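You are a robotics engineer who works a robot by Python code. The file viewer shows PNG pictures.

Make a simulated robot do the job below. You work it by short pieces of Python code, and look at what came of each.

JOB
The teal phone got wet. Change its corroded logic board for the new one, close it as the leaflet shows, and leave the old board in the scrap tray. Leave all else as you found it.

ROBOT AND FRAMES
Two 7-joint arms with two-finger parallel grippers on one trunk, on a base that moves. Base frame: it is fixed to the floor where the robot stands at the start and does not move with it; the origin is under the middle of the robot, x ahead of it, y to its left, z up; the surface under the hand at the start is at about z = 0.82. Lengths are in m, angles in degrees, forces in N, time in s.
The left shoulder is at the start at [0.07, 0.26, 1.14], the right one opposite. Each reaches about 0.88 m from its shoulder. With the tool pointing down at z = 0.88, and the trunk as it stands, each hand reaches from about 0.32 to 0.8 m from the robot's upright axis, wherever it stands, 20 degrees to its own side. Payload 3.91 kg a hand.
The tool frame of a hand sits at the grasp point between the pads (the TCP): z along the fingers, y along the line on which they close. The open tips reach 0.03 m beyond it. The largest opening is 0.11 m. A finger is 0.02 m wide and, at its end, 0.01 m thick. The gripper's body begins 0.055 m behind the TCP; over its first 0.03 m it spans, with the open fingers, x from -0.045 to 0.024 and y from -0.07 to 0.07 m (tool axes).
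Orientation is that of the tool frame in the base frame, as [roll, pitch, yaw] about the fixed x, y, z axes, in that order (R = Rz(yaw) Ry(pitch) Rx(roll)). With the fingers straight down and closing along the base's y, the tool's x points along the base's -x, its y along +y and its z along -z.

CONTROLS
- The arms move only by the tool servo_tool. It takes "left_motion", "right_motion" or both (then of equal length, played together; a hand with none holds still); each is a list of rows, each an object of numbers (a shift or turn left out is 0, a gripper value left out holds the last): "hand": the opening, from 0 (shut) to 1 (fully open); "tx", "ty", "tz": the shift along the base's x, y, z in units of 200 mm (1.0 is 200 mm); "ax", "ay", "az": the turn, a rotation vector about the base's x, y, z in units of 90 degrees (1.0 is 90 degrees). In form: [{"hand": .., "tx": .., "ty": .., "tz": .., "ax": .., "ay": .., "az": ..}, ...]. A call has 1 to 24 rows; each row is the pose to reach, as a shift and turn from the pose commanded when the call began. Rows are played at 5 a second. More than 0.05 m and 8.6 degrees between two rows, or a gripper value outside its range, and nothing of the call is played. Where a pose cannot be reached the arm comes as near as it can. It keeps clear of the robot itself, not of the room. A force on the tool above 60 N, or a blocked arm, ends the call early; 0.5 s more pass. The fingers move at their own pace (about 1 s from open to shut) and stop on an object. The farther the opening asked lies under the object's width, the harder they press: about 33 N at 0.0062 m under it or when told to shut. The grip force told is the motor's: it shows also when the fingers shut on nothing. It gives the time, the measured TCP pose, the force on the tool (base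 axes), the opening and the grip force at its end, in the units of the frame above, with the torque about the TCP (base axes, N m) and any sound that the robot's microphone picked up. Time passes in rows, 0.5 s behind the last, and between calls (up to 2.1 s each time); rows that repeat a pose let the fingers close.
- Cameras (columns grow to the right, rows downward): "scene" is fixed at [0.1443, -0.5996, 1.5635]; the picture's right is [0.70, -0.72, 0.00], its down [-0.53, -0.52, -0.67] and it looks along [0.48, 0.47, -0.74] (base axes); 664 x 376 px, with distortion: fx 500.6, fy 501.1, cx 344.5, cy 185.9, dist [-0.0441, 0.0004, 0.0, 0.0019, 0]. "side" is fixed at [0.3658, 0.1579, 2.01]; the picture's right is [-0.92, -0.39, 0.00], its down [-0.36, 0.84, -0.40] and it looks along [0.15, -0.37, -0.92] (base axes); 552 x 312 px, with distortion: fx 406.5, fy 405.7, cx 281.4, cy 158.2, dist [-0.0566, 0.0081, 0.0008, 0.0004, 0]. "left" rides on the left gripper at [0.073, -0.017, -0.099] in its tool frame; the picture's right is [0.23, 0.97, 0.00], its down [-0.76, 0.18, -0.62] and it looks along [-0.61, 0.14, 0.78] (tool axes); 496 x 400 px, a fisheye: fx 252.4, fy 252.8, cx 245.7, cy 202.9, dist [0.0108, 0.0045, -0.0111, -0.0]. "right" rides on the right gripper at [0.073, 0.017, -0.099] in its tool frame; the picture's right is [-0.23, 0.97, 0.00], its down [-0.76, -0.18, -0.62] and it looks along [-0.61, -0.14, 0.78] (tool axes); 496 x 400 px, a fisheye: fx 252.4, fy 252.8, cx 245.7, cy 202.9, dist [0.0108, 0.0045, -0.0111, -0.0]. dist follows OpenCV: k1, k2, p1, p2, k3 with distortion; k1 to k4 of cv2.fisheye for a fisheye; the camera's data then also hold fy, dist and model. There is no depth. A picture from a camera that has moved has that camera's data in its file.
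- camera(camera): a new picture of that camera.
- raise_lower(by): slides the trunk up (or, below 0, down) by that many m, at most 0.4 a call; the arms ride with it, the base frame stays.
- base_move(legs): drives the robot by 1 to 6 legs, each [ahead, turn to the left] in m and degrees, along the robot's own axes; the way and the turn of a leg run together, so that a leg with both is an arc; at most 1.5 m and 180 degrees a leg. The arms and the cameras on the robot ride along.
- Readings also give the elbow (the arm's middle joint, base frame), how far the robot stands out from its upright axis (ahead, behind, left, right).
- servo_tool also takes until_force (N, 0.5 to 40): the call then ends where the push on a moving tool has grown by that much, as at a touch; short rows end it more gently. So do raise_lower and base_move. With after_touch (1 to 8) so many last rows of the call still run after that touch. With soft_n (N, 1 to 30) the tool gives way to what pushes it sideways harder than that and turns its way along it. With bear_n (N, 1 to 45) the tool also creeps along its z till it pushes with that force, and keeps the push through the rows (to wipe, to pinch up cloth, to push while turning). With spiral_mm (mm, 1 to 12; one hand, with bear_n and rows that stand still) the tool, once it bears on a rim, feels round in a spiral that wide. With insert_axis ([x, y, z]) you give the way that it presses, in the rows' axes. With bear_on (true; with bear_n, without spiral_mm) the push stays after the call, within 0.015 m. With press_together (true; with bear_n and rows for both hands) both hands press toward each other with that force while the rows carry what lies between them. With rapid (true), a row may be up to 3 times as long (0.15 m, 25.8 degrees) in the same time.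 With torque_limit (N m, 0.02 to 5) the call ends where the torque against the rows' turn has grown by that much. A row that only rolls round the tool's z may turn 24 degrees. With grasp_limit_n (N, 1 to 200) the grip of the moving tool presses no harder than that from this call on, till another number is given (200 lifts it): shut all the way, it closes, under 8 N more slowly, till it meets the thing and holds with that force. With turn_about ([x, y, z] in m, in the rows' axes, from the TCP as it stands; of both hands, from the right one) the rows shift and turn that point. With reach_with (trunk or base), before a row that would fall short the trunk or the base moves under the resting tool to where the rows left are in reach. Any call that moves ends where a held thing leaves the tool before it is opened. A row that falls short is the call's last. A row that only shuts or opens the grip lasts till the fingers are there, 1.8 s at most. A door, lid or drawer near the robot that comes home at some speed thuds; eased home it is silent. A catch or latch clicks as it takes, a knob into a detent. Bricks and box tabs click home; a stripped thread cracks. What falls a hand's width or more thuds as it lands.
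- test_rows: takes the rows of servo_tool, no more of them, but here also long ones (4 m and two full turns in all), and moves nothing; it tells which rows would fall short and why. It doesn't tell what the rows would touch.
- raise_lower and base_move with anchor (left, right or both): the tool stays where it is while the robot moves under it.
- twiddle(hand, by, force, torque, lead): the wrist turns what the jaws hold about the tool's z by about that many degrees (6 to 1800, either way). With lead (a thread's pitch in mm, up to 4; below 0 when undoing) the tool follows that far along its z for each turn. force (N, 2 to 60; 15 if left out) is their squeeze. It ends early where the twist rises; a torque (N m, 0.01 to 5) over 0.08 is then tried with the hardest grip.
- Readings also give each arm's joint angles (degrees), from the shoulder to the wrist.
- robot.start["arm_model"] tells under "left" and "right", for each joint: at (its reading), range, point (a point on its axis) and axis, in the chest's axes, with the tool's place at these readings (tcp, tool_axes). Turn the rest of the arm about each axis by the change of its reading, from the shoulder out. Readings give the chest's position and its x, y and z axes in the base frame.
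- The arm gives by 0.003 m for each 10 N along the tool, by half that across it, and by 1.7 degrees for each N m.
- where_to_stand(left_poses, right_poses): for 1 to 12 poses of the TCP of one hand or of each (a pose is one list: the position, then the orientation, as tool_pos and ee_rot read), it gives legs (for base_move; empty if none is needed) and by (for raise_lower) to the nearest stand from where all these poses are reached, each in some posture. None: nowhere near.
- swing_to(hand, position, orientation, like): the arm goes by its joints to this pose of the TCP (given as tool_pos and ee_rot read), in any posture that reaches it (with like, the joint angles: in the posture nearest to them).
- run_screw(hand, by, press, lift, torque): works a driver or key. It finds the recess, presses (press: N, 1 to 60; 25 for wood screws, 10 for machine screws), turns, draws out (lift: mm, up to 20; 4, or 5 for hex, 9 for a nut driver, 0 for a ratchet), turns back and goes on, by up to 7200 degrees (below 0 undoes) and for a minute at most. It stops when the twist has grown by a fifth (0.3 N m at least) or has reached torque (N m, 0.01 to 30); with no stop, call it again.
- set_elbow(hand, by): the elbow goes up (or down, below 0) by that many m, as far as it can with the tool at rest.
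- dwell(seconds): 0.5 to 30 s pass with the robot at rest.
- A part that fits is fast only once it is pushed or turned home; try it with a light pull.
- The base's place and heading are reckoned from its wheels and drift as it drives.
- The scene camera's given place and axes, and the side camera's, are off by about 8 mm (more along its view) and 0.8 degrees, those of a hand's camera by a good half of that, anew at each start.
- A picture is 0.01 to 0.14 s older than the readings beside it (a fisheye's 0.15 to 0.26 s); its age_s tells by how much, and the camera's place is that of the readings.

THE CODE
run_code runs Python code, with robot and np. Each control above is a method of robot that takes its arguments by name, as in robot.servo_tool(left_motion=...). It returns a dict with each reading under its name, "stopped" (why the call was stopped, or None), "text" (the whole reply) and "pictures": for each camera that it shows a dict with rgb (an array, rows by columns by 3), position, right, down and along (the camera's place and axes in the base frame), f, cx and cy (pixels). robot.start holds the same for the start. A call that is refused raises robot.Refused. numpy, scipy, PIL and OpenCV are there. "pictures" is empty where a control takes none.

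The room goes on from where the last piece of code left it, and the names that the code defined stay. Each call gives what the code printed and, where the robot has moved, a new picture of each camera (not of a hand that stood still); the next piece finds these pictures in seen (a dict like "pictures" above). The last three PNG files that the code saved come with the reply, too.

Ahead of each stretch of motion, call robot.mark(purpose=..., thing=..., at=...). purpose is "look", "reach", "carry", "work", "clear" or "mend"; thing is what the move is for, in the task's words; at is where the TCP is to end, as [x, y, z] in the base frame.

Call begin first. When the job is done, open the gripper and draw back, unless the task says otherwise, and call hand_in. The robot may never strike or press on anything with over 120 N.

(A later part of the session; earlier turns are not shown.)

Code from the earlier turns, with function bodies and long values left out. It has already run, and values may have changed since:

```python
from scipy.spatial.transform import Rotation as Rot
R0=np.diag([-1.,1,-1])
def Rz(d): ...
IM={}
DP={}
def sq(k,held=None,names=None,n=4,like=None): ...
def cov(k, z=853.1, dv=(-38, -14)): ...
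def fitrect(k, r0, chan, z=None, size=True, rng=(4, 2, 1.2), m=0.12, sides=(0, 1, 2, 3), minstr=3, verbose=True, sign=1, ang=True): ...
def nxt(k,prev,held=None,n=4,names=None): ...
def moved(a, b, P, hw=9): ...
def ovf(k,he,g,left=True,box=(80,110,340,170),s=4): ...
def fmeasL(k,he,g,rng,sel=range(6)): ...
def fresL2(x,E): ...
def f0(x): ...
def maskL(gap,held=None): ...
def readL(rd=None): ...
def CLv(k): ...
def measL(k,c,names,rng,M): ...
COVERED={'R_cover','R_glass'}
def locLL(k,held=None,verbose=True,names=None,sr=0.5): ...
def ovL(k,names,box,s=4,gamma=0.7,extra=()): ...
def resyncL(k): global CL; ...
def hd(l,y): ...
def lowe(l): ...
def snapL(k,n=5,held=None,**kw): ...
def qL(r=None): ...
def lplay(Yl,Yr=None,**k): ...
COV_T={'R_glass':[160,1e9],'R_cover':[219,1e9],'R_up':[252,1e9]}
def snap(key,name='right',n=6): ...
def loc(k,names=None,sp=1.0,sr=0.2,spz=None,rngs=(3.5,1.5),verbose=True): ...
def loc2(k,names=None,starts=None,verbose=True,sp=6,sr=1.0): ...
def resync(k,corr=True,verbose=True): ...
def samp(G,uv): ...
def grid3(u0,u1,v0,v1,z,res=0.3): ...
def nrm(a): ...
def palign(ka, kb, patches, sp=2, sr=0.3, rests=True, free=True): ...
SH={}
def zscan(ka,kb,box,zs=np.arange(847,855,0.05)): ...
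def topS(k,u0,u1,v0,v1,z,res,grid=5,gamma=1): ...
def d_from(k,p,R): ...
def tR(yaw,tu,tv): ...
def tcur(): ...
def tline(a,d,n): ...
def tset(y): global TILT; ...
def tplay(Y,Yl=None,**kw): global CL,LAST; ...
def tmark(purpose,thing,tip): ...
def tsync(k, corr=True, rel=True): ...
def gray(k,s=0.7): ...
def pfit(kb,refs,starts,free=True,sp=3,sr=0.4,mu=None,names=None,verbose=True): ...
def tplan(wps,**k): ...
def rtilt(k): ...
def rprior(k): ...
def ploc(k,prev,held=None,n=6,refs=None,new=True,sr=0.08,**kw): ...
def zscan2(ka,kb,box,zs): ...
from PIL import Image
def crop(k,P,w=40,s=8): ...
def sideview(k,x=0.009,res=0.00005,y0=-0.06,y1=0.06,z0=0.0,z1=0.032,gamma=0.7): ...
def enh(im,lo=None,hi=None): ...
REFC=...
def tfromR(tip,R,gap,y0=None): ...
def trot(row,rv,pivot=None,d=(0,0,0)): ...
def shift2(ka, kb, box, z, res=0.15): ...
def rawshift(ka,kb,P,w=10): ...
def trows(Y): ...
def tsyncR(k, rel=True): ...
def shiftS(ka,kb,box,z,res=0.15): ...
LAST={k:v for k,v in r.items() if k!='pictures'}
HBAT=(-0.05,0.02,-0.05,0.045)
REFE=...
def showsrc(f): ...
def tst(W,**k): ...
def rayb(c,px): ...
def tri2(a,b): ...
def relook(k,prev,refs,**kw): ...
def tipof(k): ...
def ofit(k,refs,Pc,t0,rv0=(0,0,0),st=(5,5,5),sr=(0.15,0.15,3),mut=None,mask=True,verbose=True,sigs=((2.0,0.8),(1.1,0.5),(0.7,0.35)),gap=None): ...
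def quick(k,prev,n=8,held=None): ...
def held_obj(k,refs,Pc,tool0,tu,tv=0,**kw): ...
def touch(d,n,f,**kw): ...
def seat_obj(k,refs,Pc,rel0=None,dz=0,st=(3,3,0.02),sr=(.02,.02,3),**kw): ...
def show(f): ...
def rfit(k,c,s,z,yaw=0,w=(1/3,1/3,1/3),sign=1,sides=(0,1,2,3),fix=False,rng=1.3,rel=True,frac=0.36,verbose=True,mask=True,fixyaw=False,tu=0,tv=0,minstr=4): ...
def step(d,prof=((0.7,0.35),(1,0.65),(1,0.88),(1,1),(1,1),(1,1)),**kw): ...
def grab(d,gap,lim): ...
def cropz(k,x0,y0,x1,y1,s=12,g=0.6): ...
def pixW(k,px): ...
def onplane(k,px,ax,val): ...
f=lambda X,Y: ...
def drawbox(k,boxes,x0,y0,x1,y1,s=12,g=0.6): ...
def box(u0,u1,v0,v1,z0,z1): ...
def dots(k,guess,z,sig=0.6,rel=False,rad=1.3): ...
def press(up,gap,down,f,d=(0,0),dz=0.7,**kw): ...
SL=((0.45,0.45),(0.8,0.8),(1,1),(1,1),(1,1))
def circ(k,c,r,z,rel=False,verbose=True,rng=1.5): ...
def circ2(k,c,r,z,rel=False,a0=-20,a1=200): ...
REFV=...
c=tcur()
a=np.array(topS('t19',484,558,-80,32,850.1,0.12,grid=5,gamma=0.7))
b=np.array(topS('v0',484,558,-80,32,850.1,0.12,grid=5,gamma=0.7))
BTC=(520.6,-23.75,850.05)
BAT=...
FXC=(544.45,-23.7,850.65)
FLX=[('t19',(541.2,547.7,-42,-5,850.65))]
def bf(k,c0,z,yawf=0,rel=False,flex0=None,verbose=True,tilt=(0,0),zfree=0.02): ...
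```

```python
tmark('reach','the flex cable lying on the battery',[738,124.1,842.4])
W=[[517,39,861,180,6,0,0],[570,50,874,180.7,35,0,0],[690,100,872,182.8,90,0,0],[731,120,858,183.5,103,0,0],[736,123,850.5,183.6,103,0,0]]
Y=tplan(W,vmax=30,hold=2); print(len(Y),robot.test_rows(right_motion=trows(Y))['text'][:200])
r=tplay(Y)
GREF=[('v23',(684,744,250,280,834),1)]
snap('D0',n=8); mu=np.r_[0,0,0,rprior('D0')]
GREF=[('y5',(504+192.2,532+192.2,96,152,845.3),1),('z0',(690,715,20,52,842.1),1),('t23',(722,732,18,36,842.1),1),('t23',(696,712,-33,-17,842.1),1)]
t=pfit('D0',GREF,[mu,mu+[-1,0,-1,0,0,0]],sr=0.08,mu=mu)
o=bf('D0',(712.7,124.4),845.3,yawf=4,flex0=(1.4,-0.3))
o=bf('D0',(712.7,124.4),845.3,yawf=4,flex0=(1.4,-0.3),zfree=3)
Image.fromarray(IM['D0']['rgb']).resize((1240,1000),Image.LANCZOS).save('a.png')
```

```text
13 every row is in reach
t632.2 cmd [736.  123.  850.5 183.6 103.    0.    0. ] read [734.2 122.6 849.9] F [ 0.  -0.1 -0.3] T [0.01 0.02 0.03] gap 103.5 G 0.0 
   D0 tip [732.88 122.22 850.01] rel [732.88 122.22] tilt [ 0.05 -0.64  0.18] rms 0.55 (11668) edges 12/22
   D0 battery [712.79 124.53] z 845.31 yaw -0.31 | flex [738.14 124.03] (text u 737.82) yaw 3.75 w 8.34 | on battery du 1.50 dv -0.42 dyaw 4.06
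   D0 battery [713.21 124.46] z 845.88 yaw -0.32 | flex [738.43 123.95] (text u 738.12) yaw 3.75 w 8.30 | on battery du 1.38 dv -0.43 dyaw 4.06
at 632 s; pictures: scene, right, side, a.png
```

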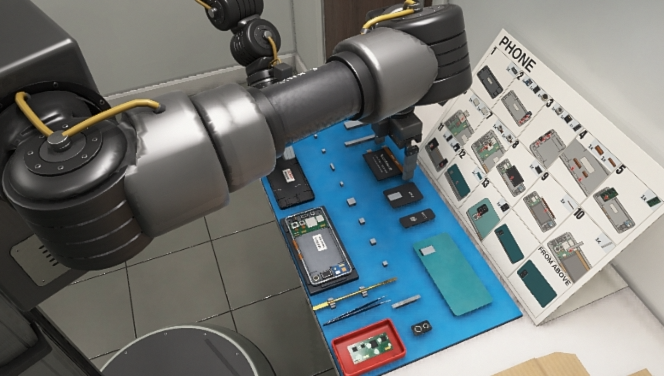

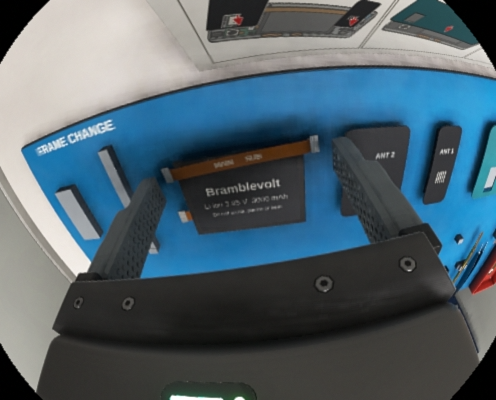

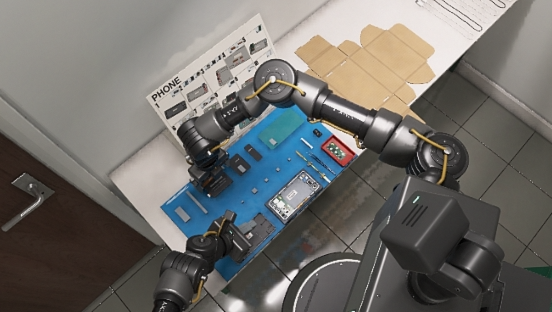

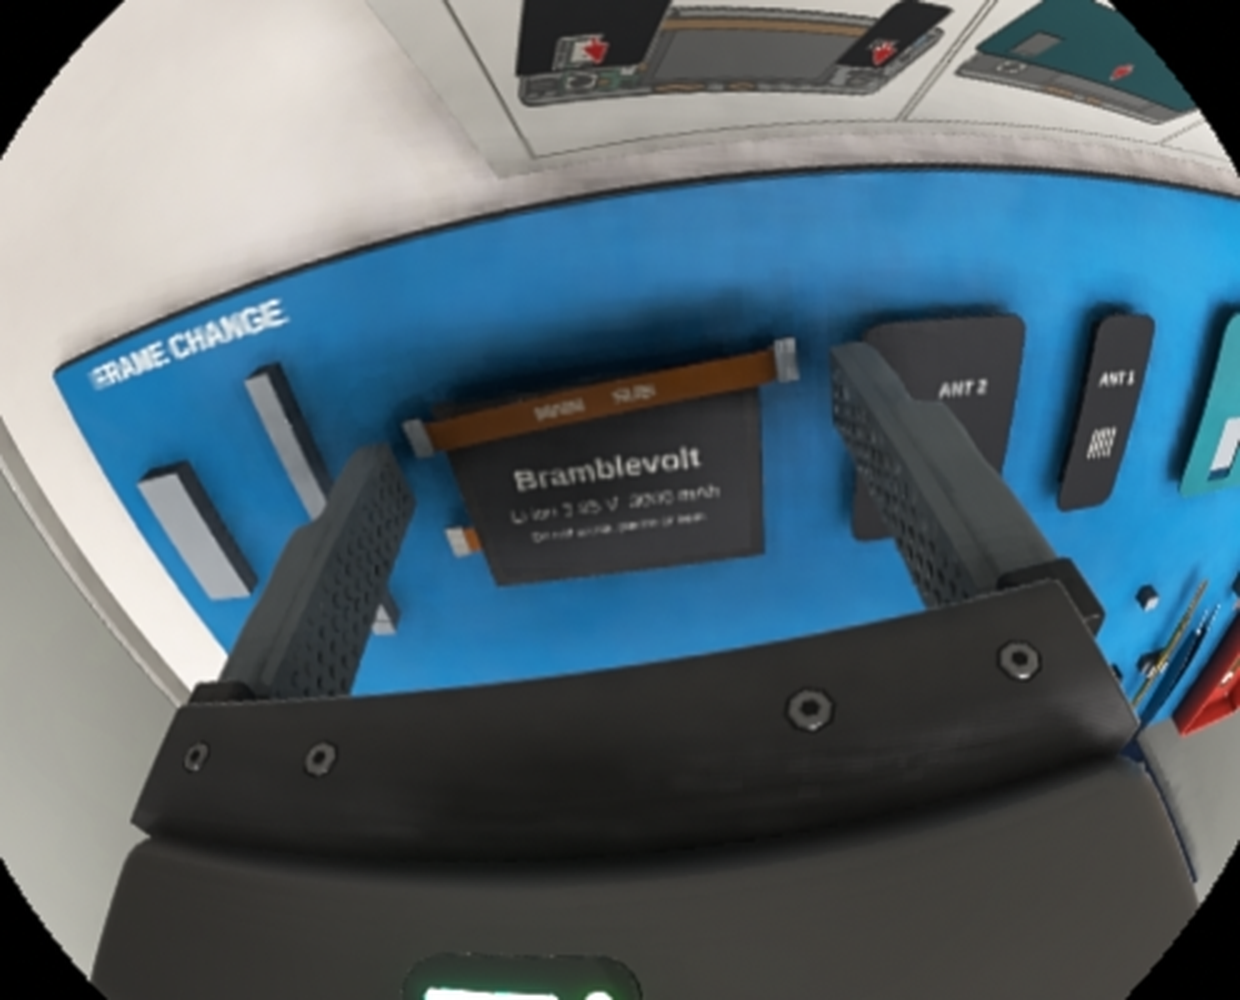

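```python
for k in ['D0','y5','v23']:
    for z in (844.5,845.5):
        rfit(k,(735.2,169.3),(11,5),z,yaw=3.7,w=(1,0,0),rel=False,rng=2,fixyaw=True,mask=False); rfit(k,(741.2,79),(11,5),z,yaw=3.7,w=(1,0,0),rel=False,rng=2,fixyaw=True,mask=False)
Image.fromarray(np.array(topS('D0',690,755,62,186,845,0.08,grid=5,gamma=0.7))).save('a.png')
```

```text
D0 c [735.26 169.29] yaw 3.70 size [10.91  5.14] edges u 729.81..740.71 v 166.72..171.86 n [6, 13, 6, 13] mad 0.05
   D0 c [741.29  79.  ] yaw 3.70 size [10.86  4.75] edges u 735.86..746.71 v 76.63..81.38 n [5, 13, 5, 13] mad 0.05
   D0 c [735.79 168.82] yaw 3.70 size [10.83  5.1 ] edges u 730.37..741.20 v 166.27..171.37 n [6, 12, 6, 12] mad 0.05
   D0 c [741.78  79.22] yaw 3.70 size [10.77  4.71] edges u 736.39..747.16 v 76.87..81.57 n [5, 12, 5, 12] mad 0.05
   y5 c [735.27 169.63] yaw 3.70 size [11.19  5.06] edges u 729.68..740.87 v 167.10..172.16 n [6, 13, 6, 13] mad 0.07
   y5 c [740.84  79.46] yaw 3.70 size [10.51  5.45] edges u 735.59..746.09 v 76.74..82.18 n [6, 12, 6, 12] mad 0.07
   y5 c [735.63 170.2 ] yaw 3.70 size [11.1   5.02] edges u 730.08..741.18 v 167.69..172.71 n [6, 13, 6, 13] mad 0.07
   y5 c [741.15  80.7 ] yaw 3.70 size [10.42  5.39] edges u 735.94..746.37 v 78.01..83.40 n [6, 12, 6, 12] mad 0.06
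   v23 c [735.65 169.76] yaw 3.70 size [9.04 5.06] edges u 731.13..740.16 v 167.23..172.30 n [6, 4, 5, 11] mad 0.06
   v23 c [740.61  78.63] yaw 3.70 size [10.95  4.97] edges u 735.14..746.09 v 76.15..81.12 n [5, 13, 0, 11] mad 0.07
   v23 c [735.84 169.32] yaw 3.70 size [8.96 5.04] edges u 731.36..740.32 v 166.80..171.84 n [6, 4, 5, 10] mad 0.05
   v23 c [740.73  78.83] yaw 3.70 size [10.96  4.94] edges u 735.24..746.21 v 76.36..81.30 n [5, 13, 0, 11] mad 0.08
at 632 s; pictures: a.png
```

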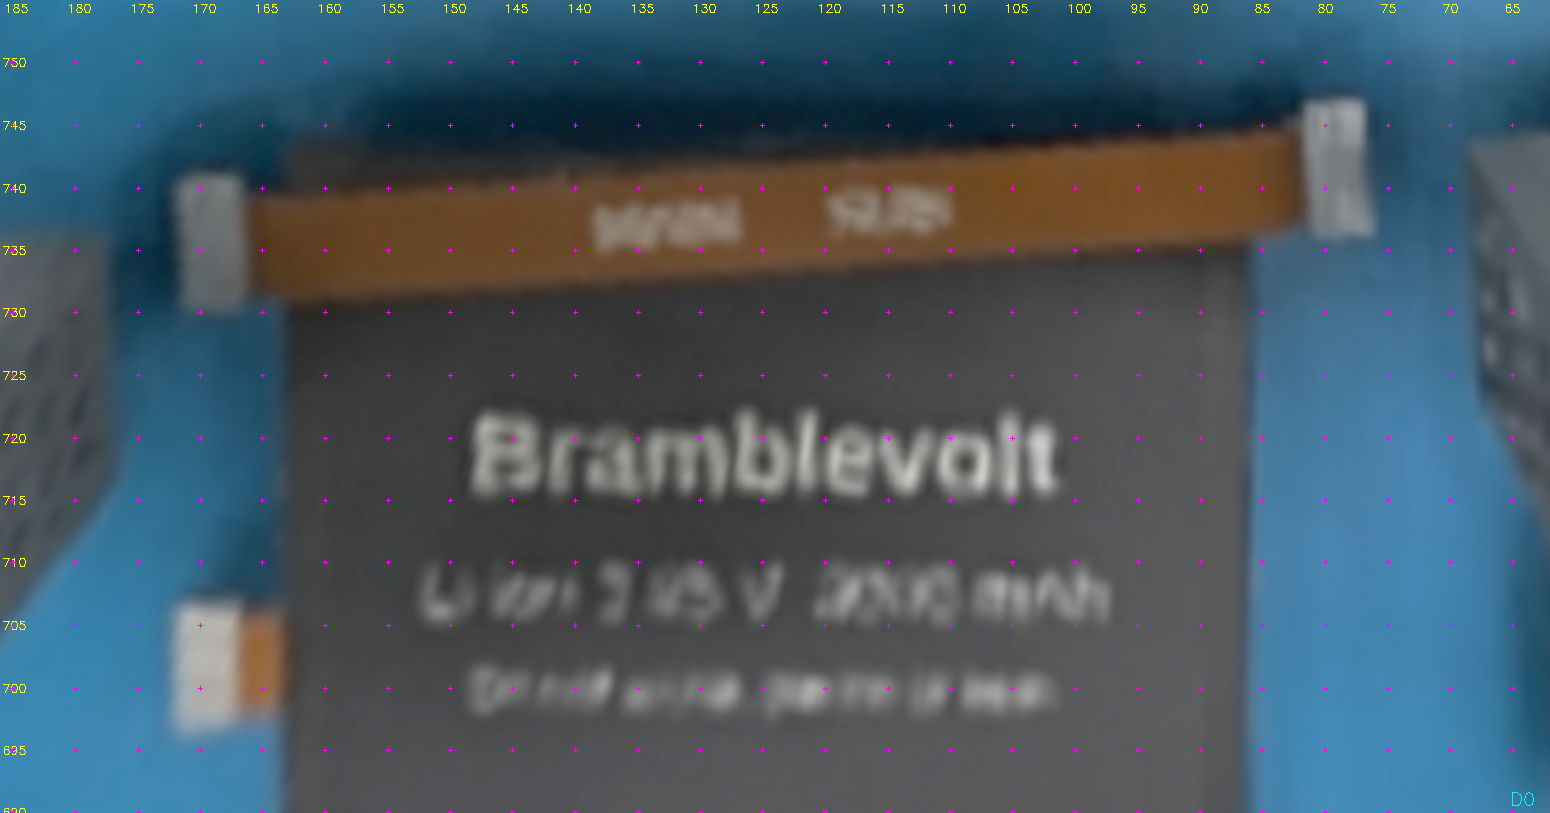

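```python
r=step([5.2,1.9,-8.5,0.0],prof=((0.5,0.3),(0.85,0.6),(1,0.85),(1,1),(1,1),(1,1)))
HREF=[('D0',(696,724,96,152,845.3),1),('D0',(722,732,18,36,842.1),1),('D0',(696,712,-33,-17,842.1),1),('D0',(720,731,-34,-15,842.1),1),('D0',(770,782,200,285,834),1),('D0',(735,765,203,217,841),1)]
t=ploc('D1','D0',refs=HREF)
o=bf('D1',(712.7,124.4),845.3,yawf=4,flex0=(1.4,-0.3))
if 840.6<t[2]<841.9 and abs(t[1]-124.15)<1.3 and abs(t[0]-738.3)<2.5:
    g=tcur(); g[4]=94.0
    r=tplay(np.array([g]),grasp_limit_n=3)
    t=ploc('D2','D1',refs=HREF)
    o=bf('D2',(712.7,124.4),845.3,yawf=4,flex0=(1.4,-0.3))
    Image.fromarray(np.array(topS('D2',690,755,62,186,845,0.08,grid=5,gamma=0.7))).save('a.png')
```

```text
t633.5 cmd [741.2 124.9 842.  183.6 103.    0.    0. ] read [739.4 123.6 840.2] F [-0.1 -0.2 -0.6] T [ 0.    0.   -0.02] gap 103.5 G 0.1 
   D1 tip [738.6  123.95 841.11] rel [738.6  123.95] tilt [ 0.09 -0.81  0.14] rms 0.21 (21364) edges 14/27
   D1 battery [712.78 124.51] z 845.30 yaw -0.14 | flex [738.11 124.01] (text u 737.80) yaw 3.84 w 8.36 | on battery du 1.49 dv -0.49 dyaw 3.98
t634.4 cmd [741.2 124.9 842.  183.6  94.    0.    0. ] read [739.8 123.8 840.7] F [ 0.   0.1 -0.1] T [-0.01 -0.01 -0.02] gap 95.7 G 3.0 
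   D2 tip [738.99 124.1  841.85] rel [738.99 124.1 ] tilt [ 0.15 -0.77  0.13] rms 0.24 (22379) edges 14/25
   D2 battery [712.79 124.52] z 845.30 yaw -0.32 | flex [738.13 123.93] (text u 737.80) yaw 3.74 w 8.38 | on battery du 1.49 dv -0.50 dyaw 4.06
at 634 s; pictures: scene, right, side, a.png
```

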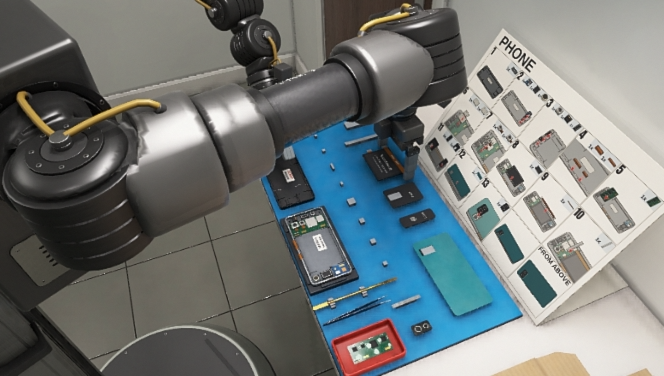

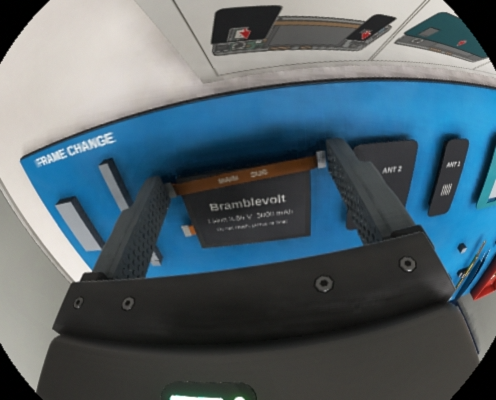

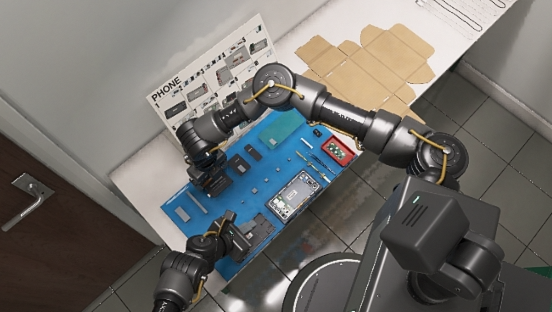

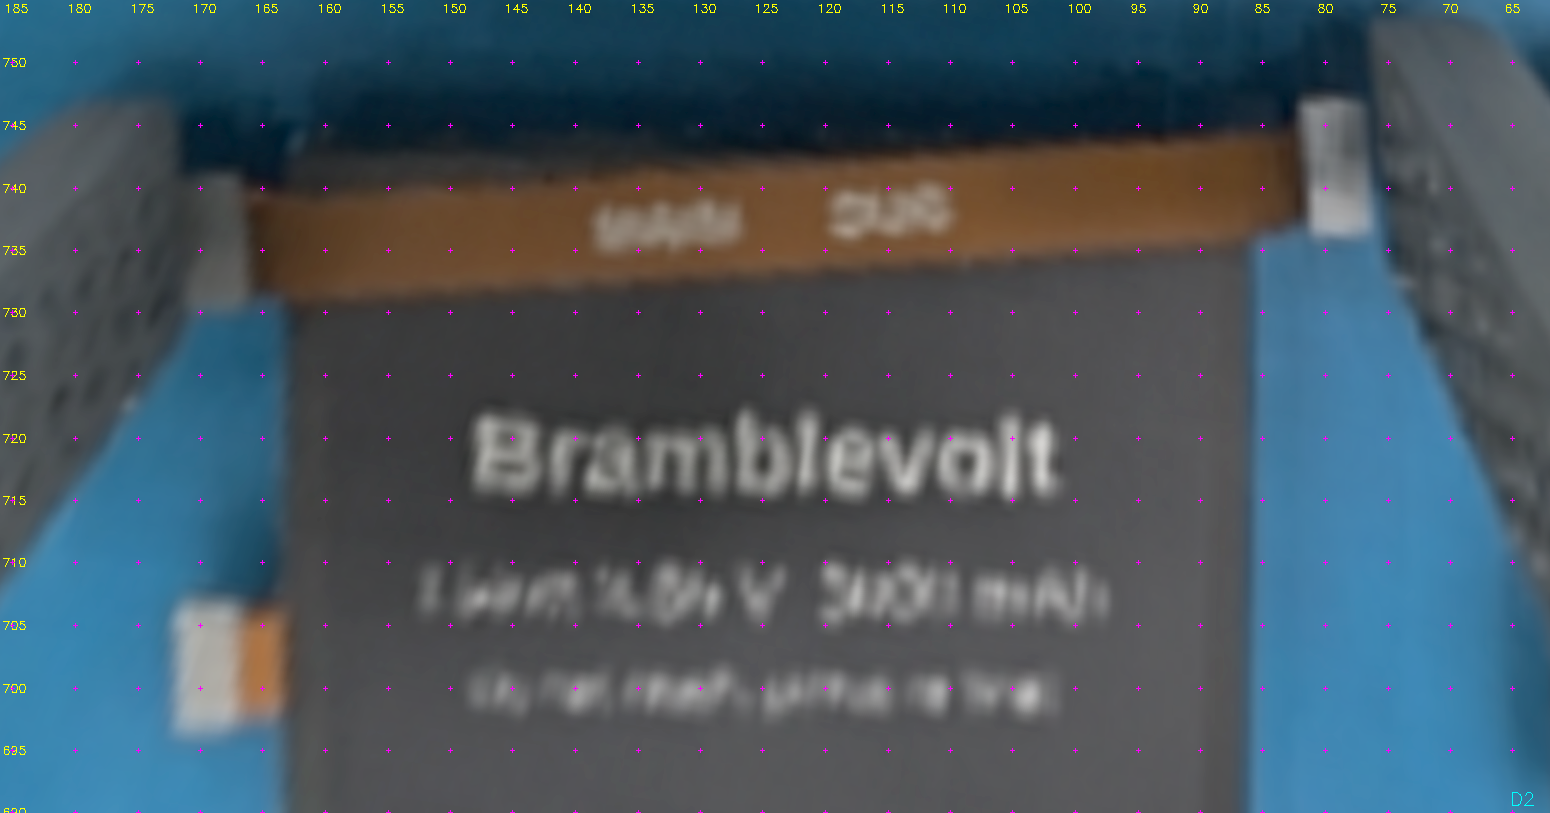

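```python
tmark('carry','square the flex cable on the battery',[737.6,124.55,841.9])
c=tcur()
Y=np.array([c+[0,0,1.2,0,0,0,0],c+[-0.6,0.2,1.6,-1.6,0,0,0],c+[-1.2,0.4,1.3,-3.4,0,0,0],c+[-1.4,0.45,0.8,-3.9,0,0,0],c+[-1.4,0.45,0.6,-3.9,0,0,0],c+[-1.4,0.45,0.6,-3.9,0,0,0],c+[-1.4,0.45,0.6,-3.9,0,0,0]])
r=tplay(Y)
t=ploc('D3','D2',refs=HREF); print(t-tipof('D2')[0])
o=bf('D3',(712.7,124.4),845.3,yawf=0)
```

```text
t635.8 cmd [739.8 125.4 842.6 179.7  94.    0.    0. ] read [739.  125.7 841.1] F [0.2 0.  0. ] T [-0.01 -0.03  0.03] gap 95.7 G 3.5 
   D3 tip [737.82 124.66 842.61] rel [737.82 124.66] tilt [ 0.02 -0.69  0.07] rms 0.21 (22554) edges 13/26
[-1.17000513  0.56440726  0.7570902 ]
   D3 battery [712.79 124.51] z 845.31 yaw -0.11 | flex [736.55 124.76] (text u 736.17) yaw -0.34 w 8.47 | on battery du -0.09 dv 0.25 dyaw -0.23
at 636 s; pictures: scene, right, side
```

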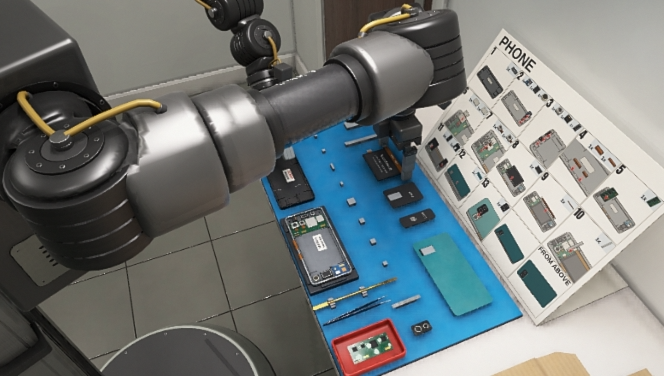

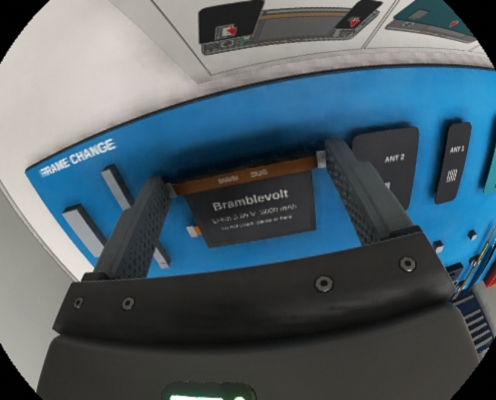

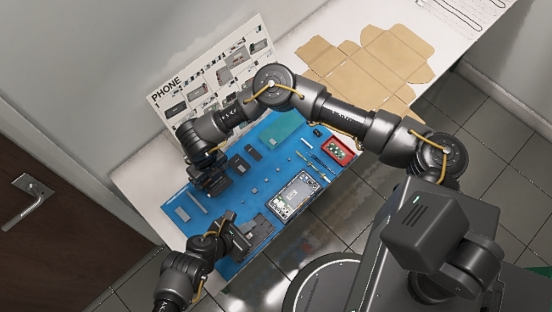

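```python
tmark('clear','the flex cable on the battery',[737.8,124.6,849])
c=tcur(); g=c.copy(); g[4]=100
r=tplay(np.array([g,g,g+[0,0,3,0,0,0,0],g+[0,0,7.5,0,0,0,0]]),grasp_limit_n=200)
tmark('reach','the battery with the flex on it',[729.7,124.5,846.1])
Y=np.array([[738,125.3,852.5,179.7,94,0,-4.5],[735,125.3,853,179.7,85,0,-10],[732.6,125.3,852,179.7,84,0,-14.3],[731.7,125.2,850,179.7,84,0,-15.6],[731.7,125.2,850,179.7,84,0,-15.6],[731.7,125.2,850,179.7,84,0,-15.6]])
r=tplay(Y)
snap('D4',n=8); mu=np.r_[0,0,0,rprior('D4')]
t=pfit('D4',HREF,[mu+[-2,0,0,0,0,0]],sr=0.08,mu=mu)
o=bf('D4',(712.7,124.4),845.3,yawf=0)
o=bf('D4',(712.7,124.4),845.3,yawf=0,zfree=3)
Image.fromarray(np.array(topS('D4',680,755,62,186,845.3,0.08,grid=5,gamma=0.7))).save('a.png')
```

```text
t637.3 cmd [739.8 125.4 850.1 179.7 100.    0.    0. ] read [739.6 124.7 850.4] F [-0.2  1.4 -0.1] T [ 0.02  0.03 -0.01] gap 99.7 G 0.1 
t638.5 cmd [731.7 125.2 850.  179.7  84.    0.  -15.6] read [723.5 124.3 848.5] F [-0.   0.2  0.1] T [-0.03 -0.04 -0.05] gap 84.7 G 0.1 
   D4 tip [729.58 123.99 850.5 ] rel [729.58 123.99] tilt [ 0.19 -0.99  0.01] rms 0.45 (22884) edges 24/38
   D4 battery [712.91 124.48] z 845.31 yaw -0.46 | flex [737.17 124.78] (text u 737.08) yaw -0.36 w 8.33 | on battery du 0.41 dv 0.45 dyaw 0.10
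   D4 battery [713.18 124.37] z 846.03 yaw -0.46 | flex [737.3  124.66] (text u 737.21) yaw -0.36 w 8.29 | on battery du 0.27 dv 0.44 dyaw 0.10
at 639 s; pictures: scene, right, side, a.png
```

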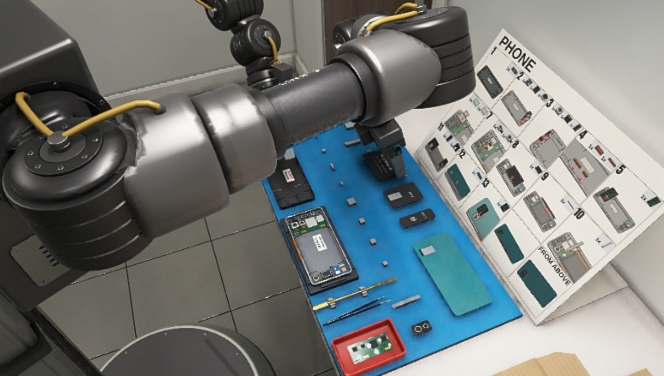

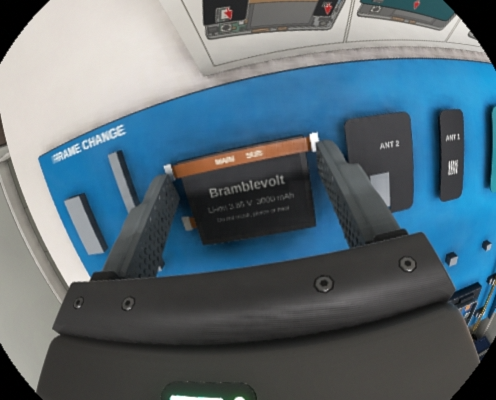

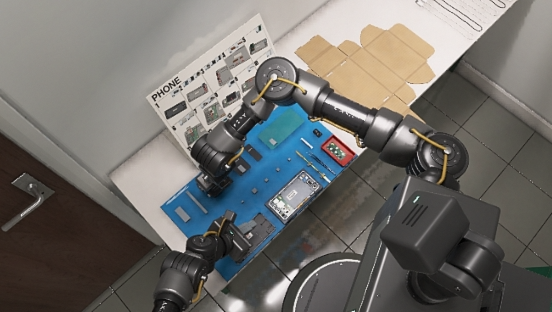

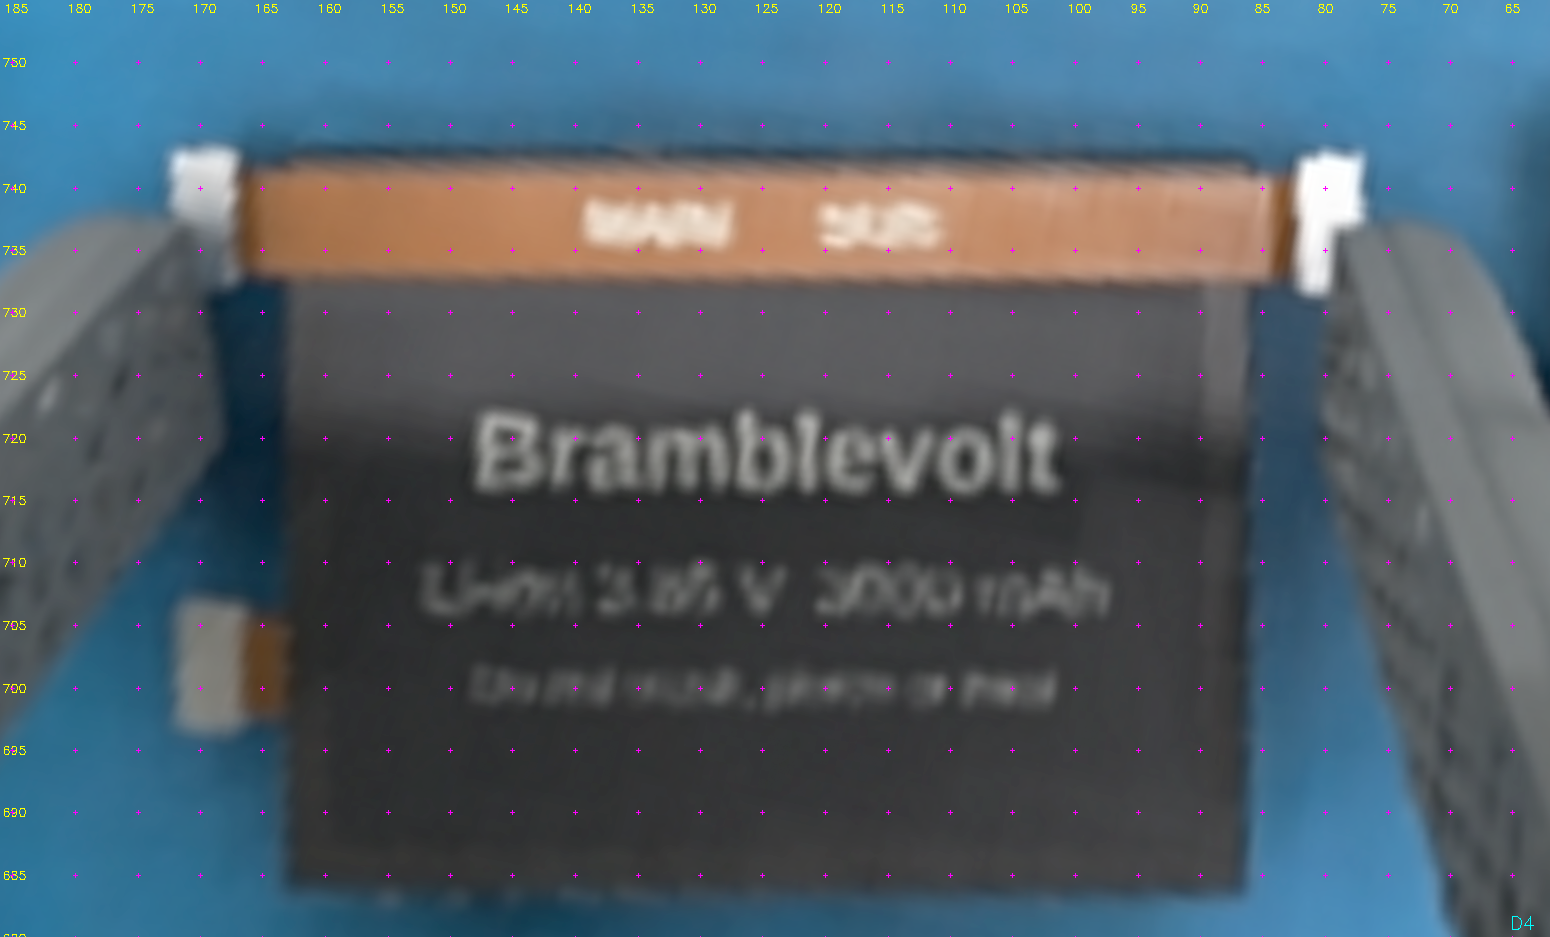

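```python
for k,c0,z in [('v22',(712.4,124.6),845.3),('v21',(711.5,124),849),('v20',(521.2,-24.9),863.4),('v18',(520.9,-24.3),850.05),('D4',(712.9,124.4),845.3)]:
    x=ofit(k,BAT,BTC,np.r_[c0,z],st=(4,4,3),sr=(.3,.3,3))
```

```text
v22 obj [713.07 124.5  845.78] rot [-0.27  0.84 -0.46] obj-tip [-16.46  -0.24  -0.42] tool [-15.89   0.18  -4.33] rms 0.38 n 12421/4
   v21 obj [712.09 123.78 849.54] rot [-0.3   0.83 -0.36] obj-tip [-16.34  -0.28  -0.33] tool [-15.7    0.21  -4.53] rms 0.41 n 12421/4
   v20 obj [521.41 -25.05 863.51] rot [-0.04  0.19 -0.58] obj-tip [-16.58  -0.22  -0.82] tool [-16.09   0.14  -4.07] rms 0.46 n 12421/4
   v18 obj [521.06 -24.58 849.76] rot [ 0.    0.25 -0.51] obj-tip [-16.57  -0.22  -0.76] tool [-16.08   0.14  -4.08] rms 0.46 n 12421/4
   D4 obj [713.2  124.37 846.07] rot [-0.22  0.22 -0.38] obj-tip [-16.38   0.38  -4.43] tool [-16.96  -0.28  -0.43] rms 0.39 n 12421/4
at 639 s; pictures: none, as the robot has not moved
```

```python
r=step([0.1,0.45,-3.85],prof=SL)
IREF=[('D4',(696,724,96,152,845.3),1),('D4',(722,732,18,36,842.1),1),('D4',(696,712,-33,-17,842.1),1),('D4',(720,731,-34,-15,842.1),1),('D4',(770,782,200,285,834),1),('D4',(735,765,203,217,841),1)]
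t=ploc('D5','D4',refs=IREF)
x=ofit('D5',BAT,BTC,np.r_[712.9,124.4,845.8],st=(4,4,3),sr=(.3,.3,3)); d=x[:3]-t
if -0.95<d[2]<0.0 and abs(d[1])<1.2:
    g=tcur(); g[4]=70
    r=tplay(np.array([g]),grasp_limit_n=18)
    t=ploc('D6','D5',refs=IREF[1:])
    x=ofit('D6',BAT,BTC,np.r_[712.9,124.4,845.8],st=(4,4,3),sr=(.3,.3,3))
    o=bf('D6',x[:2],x[2])
```

```text
t639.6 cmd [731.8 125.6 846.2 179.7  84.    0.  -15.6] read [724.  125.3 844.8] F [ 0.4  0.4 -0.2] T [-0.02 -0.01  0.  ] gap 84.7 G 0.0 
   D5 tip [730.02 124.2  845.96] rel [730.02 124.2 ] tilt [ 0.13 -0.92  0.03] rms 0.16 (22884) edges 25/35
   D5 obj [713.1  124.42 845.75] rot [-0.13  0.08 -0.27] obj-tip [-16.92   0.22  -0.2 ] tool [-16.28  -0.14  -4.62] rms 0.35 n 12421/4
t640.6 cmd [731.8 125.6 846.2 179.7  70.    0.  -15.6] read [723.2 126.  845. ] F [-0.2 -0.1  0. ] T [-0.02  0.02 -0.01] gap 76.7 G 15.8 
   D6 tip [729.36 124.6  846.58] rel [729.36 124.6 ] tilt [ 0.13 -0.93  0.04] rms 0.11 (13084) edges 26/38
   D6 obj [713.23 124.41 846.22] rot [-0.15  0.46 -0.3 ] obj-tip [-16.14  -0.18  -0.36] tool [-15.57   0.25  -4.25] rms 0.37 n 12421/4
   D6 battery [713.21 124.4 ] z 846.22 yaw -0.37 | flex [737.37 124.69] (text u 737.27) yaw -0.35 w 8.27 | on battery du 0.30 dv 0.40 dyaw 0.02
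at 641 s; pictures: scene, right, side
```

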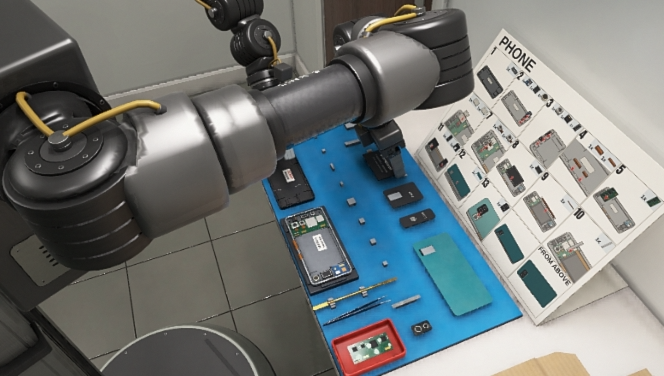

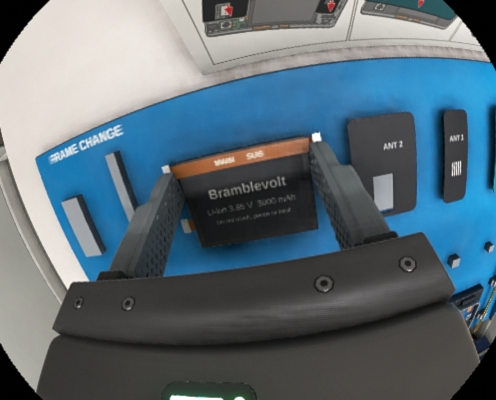

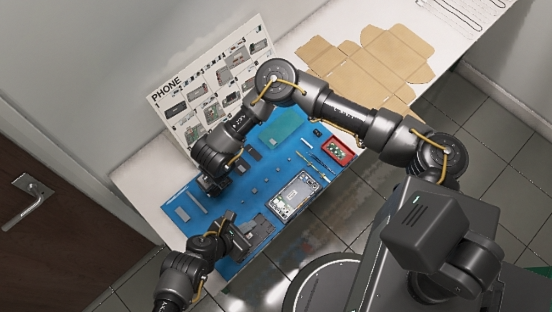

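```python
COV_T['R_batt'][1]=641.3; COVERED.discard('R_batt')
tmark('carry','the battery, with the flex on it, to its well in the phone',[536.8,-23.55,852.7])
c=tcur()
Y0=np.array([c+[0,0,dz,0,0,0,0] for dz in (1.5,5)])
W=[[727,121,860,179.7,70,0,-15.6],[690,88,868,179.8,70,0,-15.7],[610,25,870,179.9,70,0,-16],[553,-11,865,180,70,0,-16.2],[541.3,-19.3,859,180.05,70,0,-16.2]]
Y=np.vstack([Y0,tplan(W,vmax=22,hold=2,start=Y0[-1])]); print(len(Y))
tx=robot.test_rows(right_motion=trows(np.vstack([Y,[[537,-23,852.5,180.05,70,0,-16.2]]])))['text']; print(tx[:200])
if tx.startswith('every'):
    r=tplay(Y); print(LAST['right_joint angles'])
    snap('D7',n=8); IM['D7']['held']=HBAT
    Image.fromarray(IM['D7']['rgb']).resize((1488,1200),Image.LANCZOS).save('a.png')
print(REFE,REFC,sep='\n')
```

```text
17
every row is in reach
t644.1 cmd [541.3 -19.3 859.  180.1  70.    0.  -16.2] read [532.5 -19.9 858.8] F [-0.4 -0.5 -0.6] T [0.01 0.05 0.01] gap 76.7 G 16.3 
[93.0, 14.4, -132.1, 138.9, -74.0, -37.9, 57.1]
[('v7b', (540, 552, 30, 45, 850.4)), ('v7b', (541, 549, -82, -74, 848.0)), ('v3', (493, 503, 20, 30, 848.3)), ('v3', (517, 537, 24, 46, 850.4)), ('v3', (507, 523, -82, -69, 850.1)), ('v3', (491, 501, -82, -71, 850.3))]
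[('v7b', (521, 531, -45, 0, 850.4)), ('v7b', (503, 519, -45, 2, 850.4)), ('v7b', (540, 552, 30, 45, 850.4)), ('v7b', (541, 549, -82, -74, 848.0))]
at 644 s; pictures: scene, right, side, a.png
```

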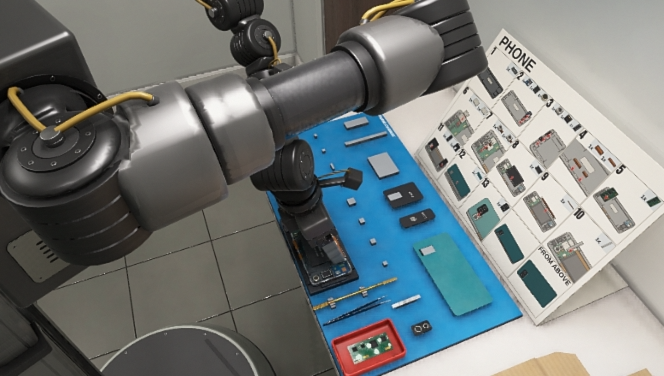

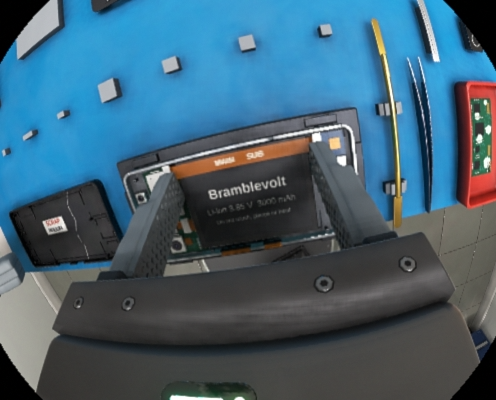

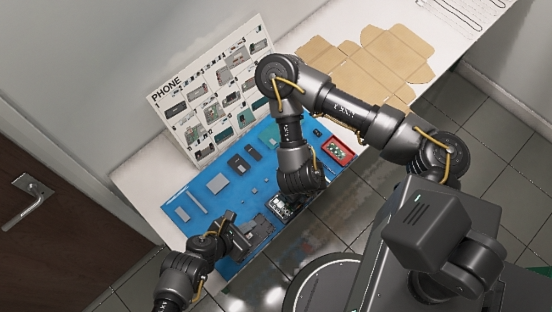

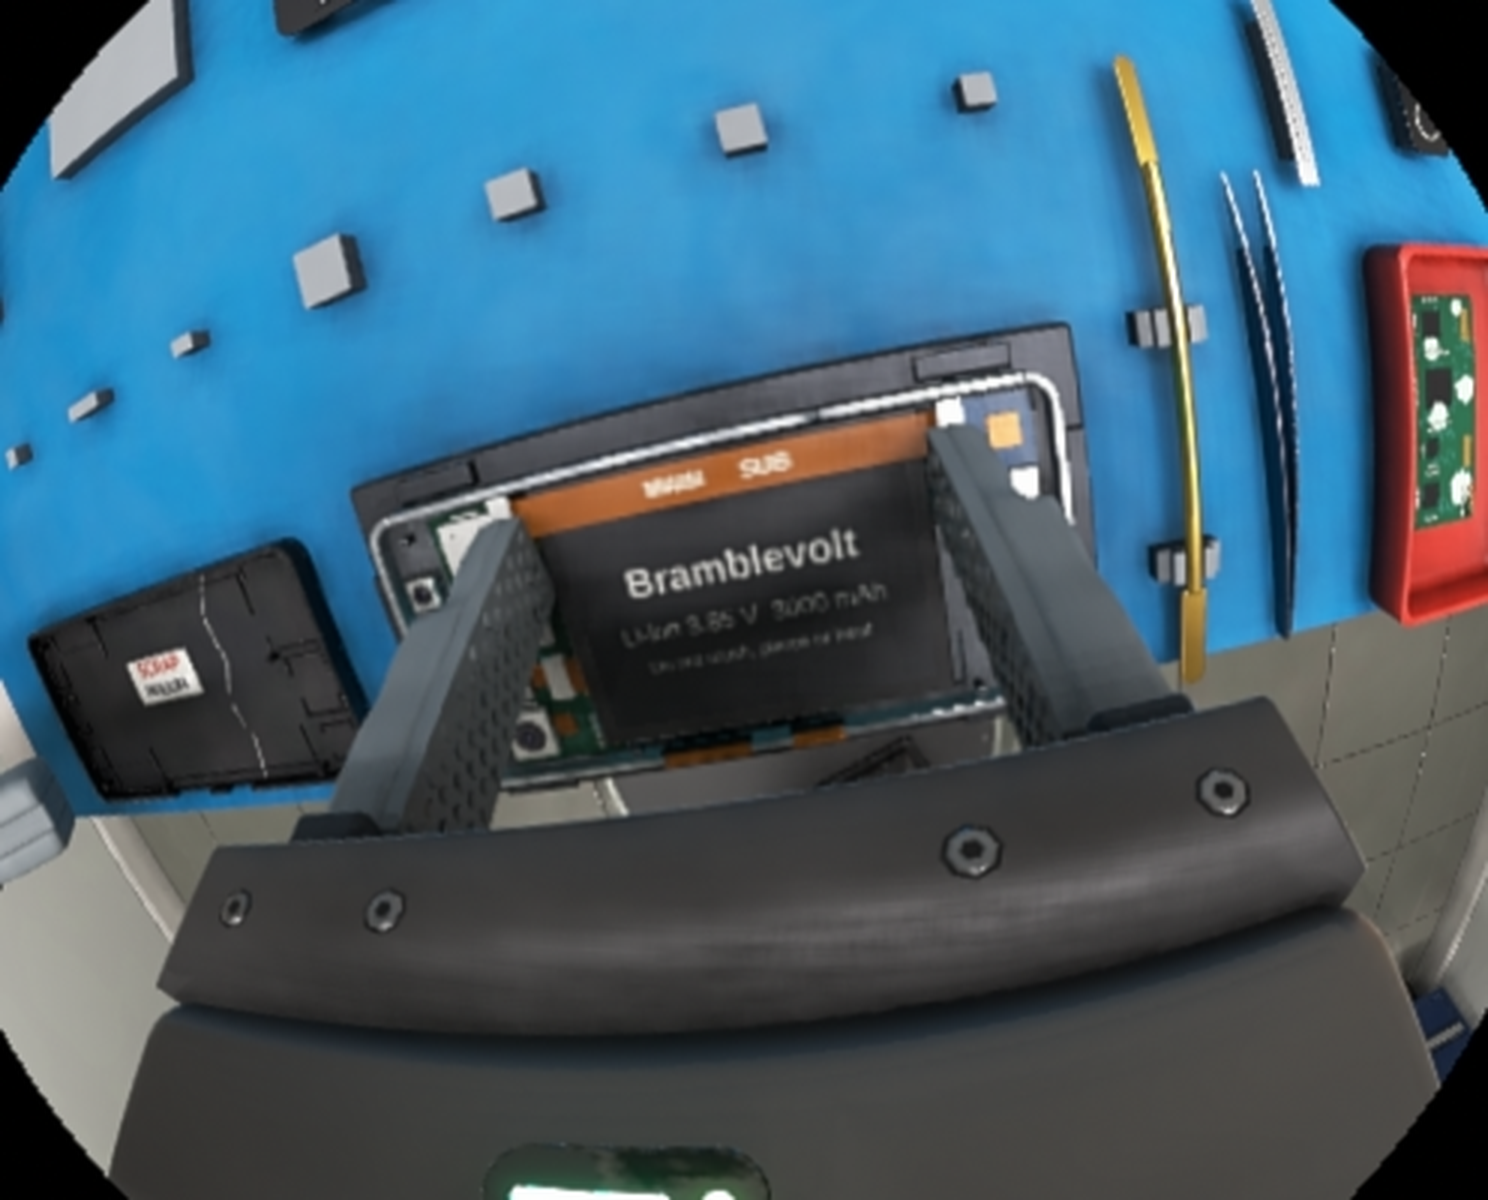

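```python
PHC=(520.2,-13.7,850)
PH=[('y11',(529,553,-84,-72.5,848.2)),('y11',(507,523,-82,-69,850.1)),('y11',(491,501,-82,-71,850.3)),('y11',(532,542,49,58,849.9)),('y11',(546,555,49,58,850.5)),('B8_',(513,529,49,58,849.9))]
def phone(k,refs=PH,verbose=True,zs=0.02):
    sh=SH.get(k,np.zeros(2)); x=ofit(k,refs,PHC,np.r_[np.array(PHC[:2])+sh,850],st=(3,3,zs),sr=(.02,.02,2),verbose=False)
    if verbose: print('  ',k,'phone shift',(x[:2]-PHC[:2]).round(2),'z %.2f yaw %.2f'%(x[2],x[5]),'SH',sh.round(2))
    return x
def inphone(x,p):
    return Rot.from_rotvec(np.radians(x[3:])).inv().apply(np.array(p)-x[:3])+PHC
for k in ['t19','t0','u0','u17','v7b','v18']:
    xp=phone(k); xb,xf,_=bf(k,np.array(BTC[:2])+SH[k],850.05,verbose=False)
    print('      battery',inphone(xp,xb[:3]).round(2),'yaw %.2f'%(xb[5]-xp[5]),'flex',inphone(xp,np.r_[xf[:2],850.65]).round(2),'yaw %.2f'%(xf[2]-xp[5]))
REFW=[('v7b',(540,552,30,45,850.1)),('v7b',(529,553,-84,-72.5,848.2)),('v7b',(532,542,49,58,849.9)),('v7b',(546,555,49,58,850.5)),('v7b',(553,558,-70,50,851.9)),('v7b',(515,535,160,200,836),1)]
t=ploc('D7','v20',held=HBAT,refs=REFW,new=False)
xp=phone('D7'); xp=phone('D7',zs=2)
x=ofit('D7',BAT,BTC,t+[-16.14,-0.18,-0.36],st=(4,4,3),sr=(.3,.3,3))
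o=bf('D7',x[:2],x[2])
```

```text
t19 phone shift [0.4  0.94] z 850.20 yaw 0.14 SH [0.45 0.21]
      battery [520.63 -24.48 849.85] yaw -0.14 flex [544.52 -24.48 850.45] yaw -0.02
   t0 phone shift [0.47 0.99] z 850.03 yaw 0.08 SH [0.61 0.32]
      battery [520.71 -24.41 850.02] yaw -0.09 flex [544.59 -24.39 850.62] yaw -0.03
   u0 phone shift [-0.36  0.98] z 850.03 yaw 0.05 SH [-0.31  0.19]
      battery [520.65 -24.53 850.02] yaw -0.14 flex [544.57 -24.61 850.62] yaw -0.04
   u17 phone shift [-0.33  0.77] z 850.15 yaw -0.09 SH [-0.47  0.22]
      battery [520.51 -24.32 849.9 ] yaw -0.04 flex [544.52 -24.28 850.5 ] yaw -0.05
   v7b phone shift [0.68 0.6 ] z 850.01 yaw 0.22 SH [0.21 0.51]
      battery [520.34 -24.04 850.04] yaw -0.39 flex [545.59 -23.88 850.64] yaw 3.40
   v18 phone shift [ 0.12 -0.05] z 850.00 yaw -0.25 SH [ 0.18 -0.42]
      battery [521.09 -24.57 850.04] yaw -0.27 flex [546.17 -23.84 850.65] yaw 3.89
   D7 tip [541.09 -20.43 858.68] rel [541.6  -20.81] tilt [ 0.05 -0.76 -0.3 ] rms 0.25 (6419) edges 117/130
   D7 phone shift [-0.26  0.58] z 850.00 yaw -0.22 SH [-0.52  0.38]
   D7 phone shift [-0.38  0.44] z 849.15 yaw -0.26 SH [-0.52  0.38]
   D7 obj [524.84 -20.57 857.8 ] rot [ 0.05  0.   -0.43] obj-tip [-16.25  -0.14  -0.87] tool [-15.79   0.21  -3.9 ] rms 0.44 n 12421/4
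   D7 battery [524.84 -20.56] z 857.80 yaw -0.41 | flex [548.92 -20.32] (text u 548.86) yaw -0.35 w 8.15 | on battery du 0.22 dv 0.37 dyaw 0.07
at 644 s; pictures: none, as the robot has not moved
```

```python
BSEAT=(520.63,-24.45); FSEAT=(544.55,-24.45)
def batt_err(k,prev):
    t=ploc(k,prev,held=HBAT,refs=REFW); xp=phone(k)
    x=ofit(k,BAT,BTC,t+[-16.25,-0.14,-0.7],st=(4,4,0.3),sr=(.3,.3,3))
    p=inphone(xp,x[:3]); print('      battery err',(p[:2]-BSEAT).round(2),'top %.2f yaw %.2f'%(x[2],x[5]-xp[5]+0.12)); return t,p
r=step([-3.1,-2.2,-4.2,0.05],prof=SL)
t,p=batt_err('D8','D7')
```

```text
t645.2 cmd [538.2 -21.5 854.8 180.1  70.    0.  -16.2] read [529.4 -22.2 853.2] F [ 0.2 -0.1  0.3] T [0.   0.   0.02] gap 76.7 G 16.6 
   D8 tip [538.1  -22.52 854.68] rel [538.55 -22.93] tilt [ 0.   -0.61 -0.07] rms 0.22 (7321) edges 107/118
   D8 phone shift [-0.28  0.64] z 850.00 yaw -0.13 SH [-0.45  0.42]
   D8 obj [521.87 -22.74 853.79] rot [-0.03 -0.23 -0.17] obj-tip [-16.23  -0.22  -0.89] tool [-15.79   0.22  -3.85] rms 0.43 n 12421/4
      battery err [1.54 1.07] top 853.79 yaw 0.08
at 645 s; pictures: scene, right, side
```

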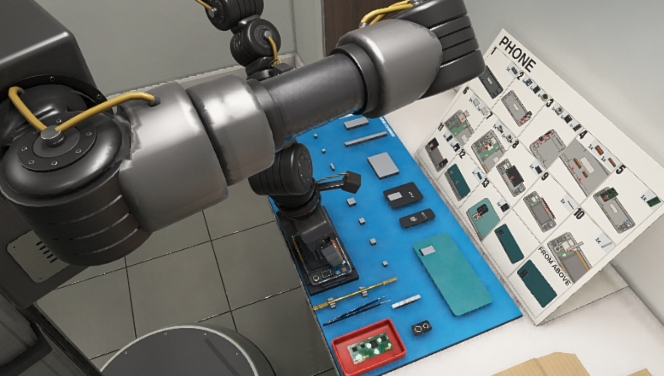

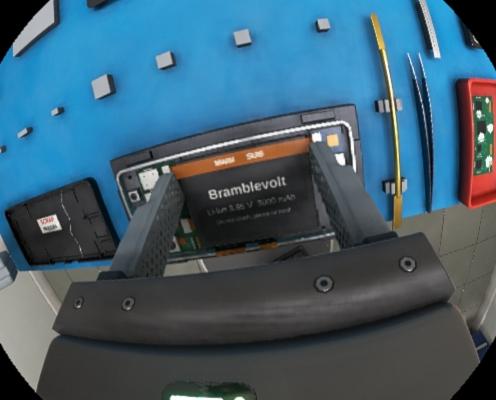

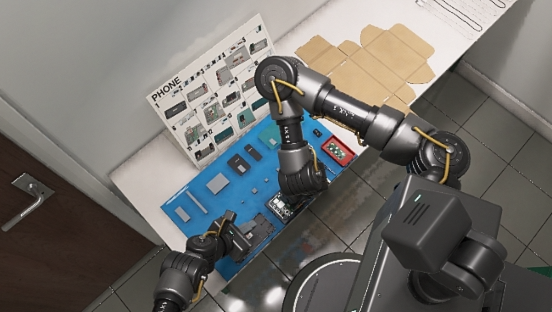

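```python
r=step([-1.55,-1.15,-1.5],prof=((0.6,0.4),(1,0.75),(1,1),(1,1),(1,1)))
t,p=batt_err('D9','D8')
```

```text
t646.3 cmd [536.6 -22.6 853.3 180.1  70.    0.  -16.2] read [527.8 -23.1 851.6] F [ 0.2 -0.3 -0.4] T [-0.    0.03  0.  ] gap 76.7 G 16.5 
   D9 tip [536.25 -23.52 853.01] rel [536.75 -23.93] tilt [-0.08 -0.51  0.1 ] rms 0.20 (7797) edges 107/117
   D9 phone shift [-0.4   0.66] z 850.01 yaw -0.12 SH [-0.49  0.41]
   D9 obj [520.   -23.79 852.09] rot [-0.03 -0.2  -0.03] obj-tip [-16.26  -0.26  -0.92] tool [-15.84   0.21  -3.79] rms 0.43 n 12421/4
      battery err [-0.21  0.01] top 852.09 yaw 0.21
at 646 s; pictures: scene, side
```

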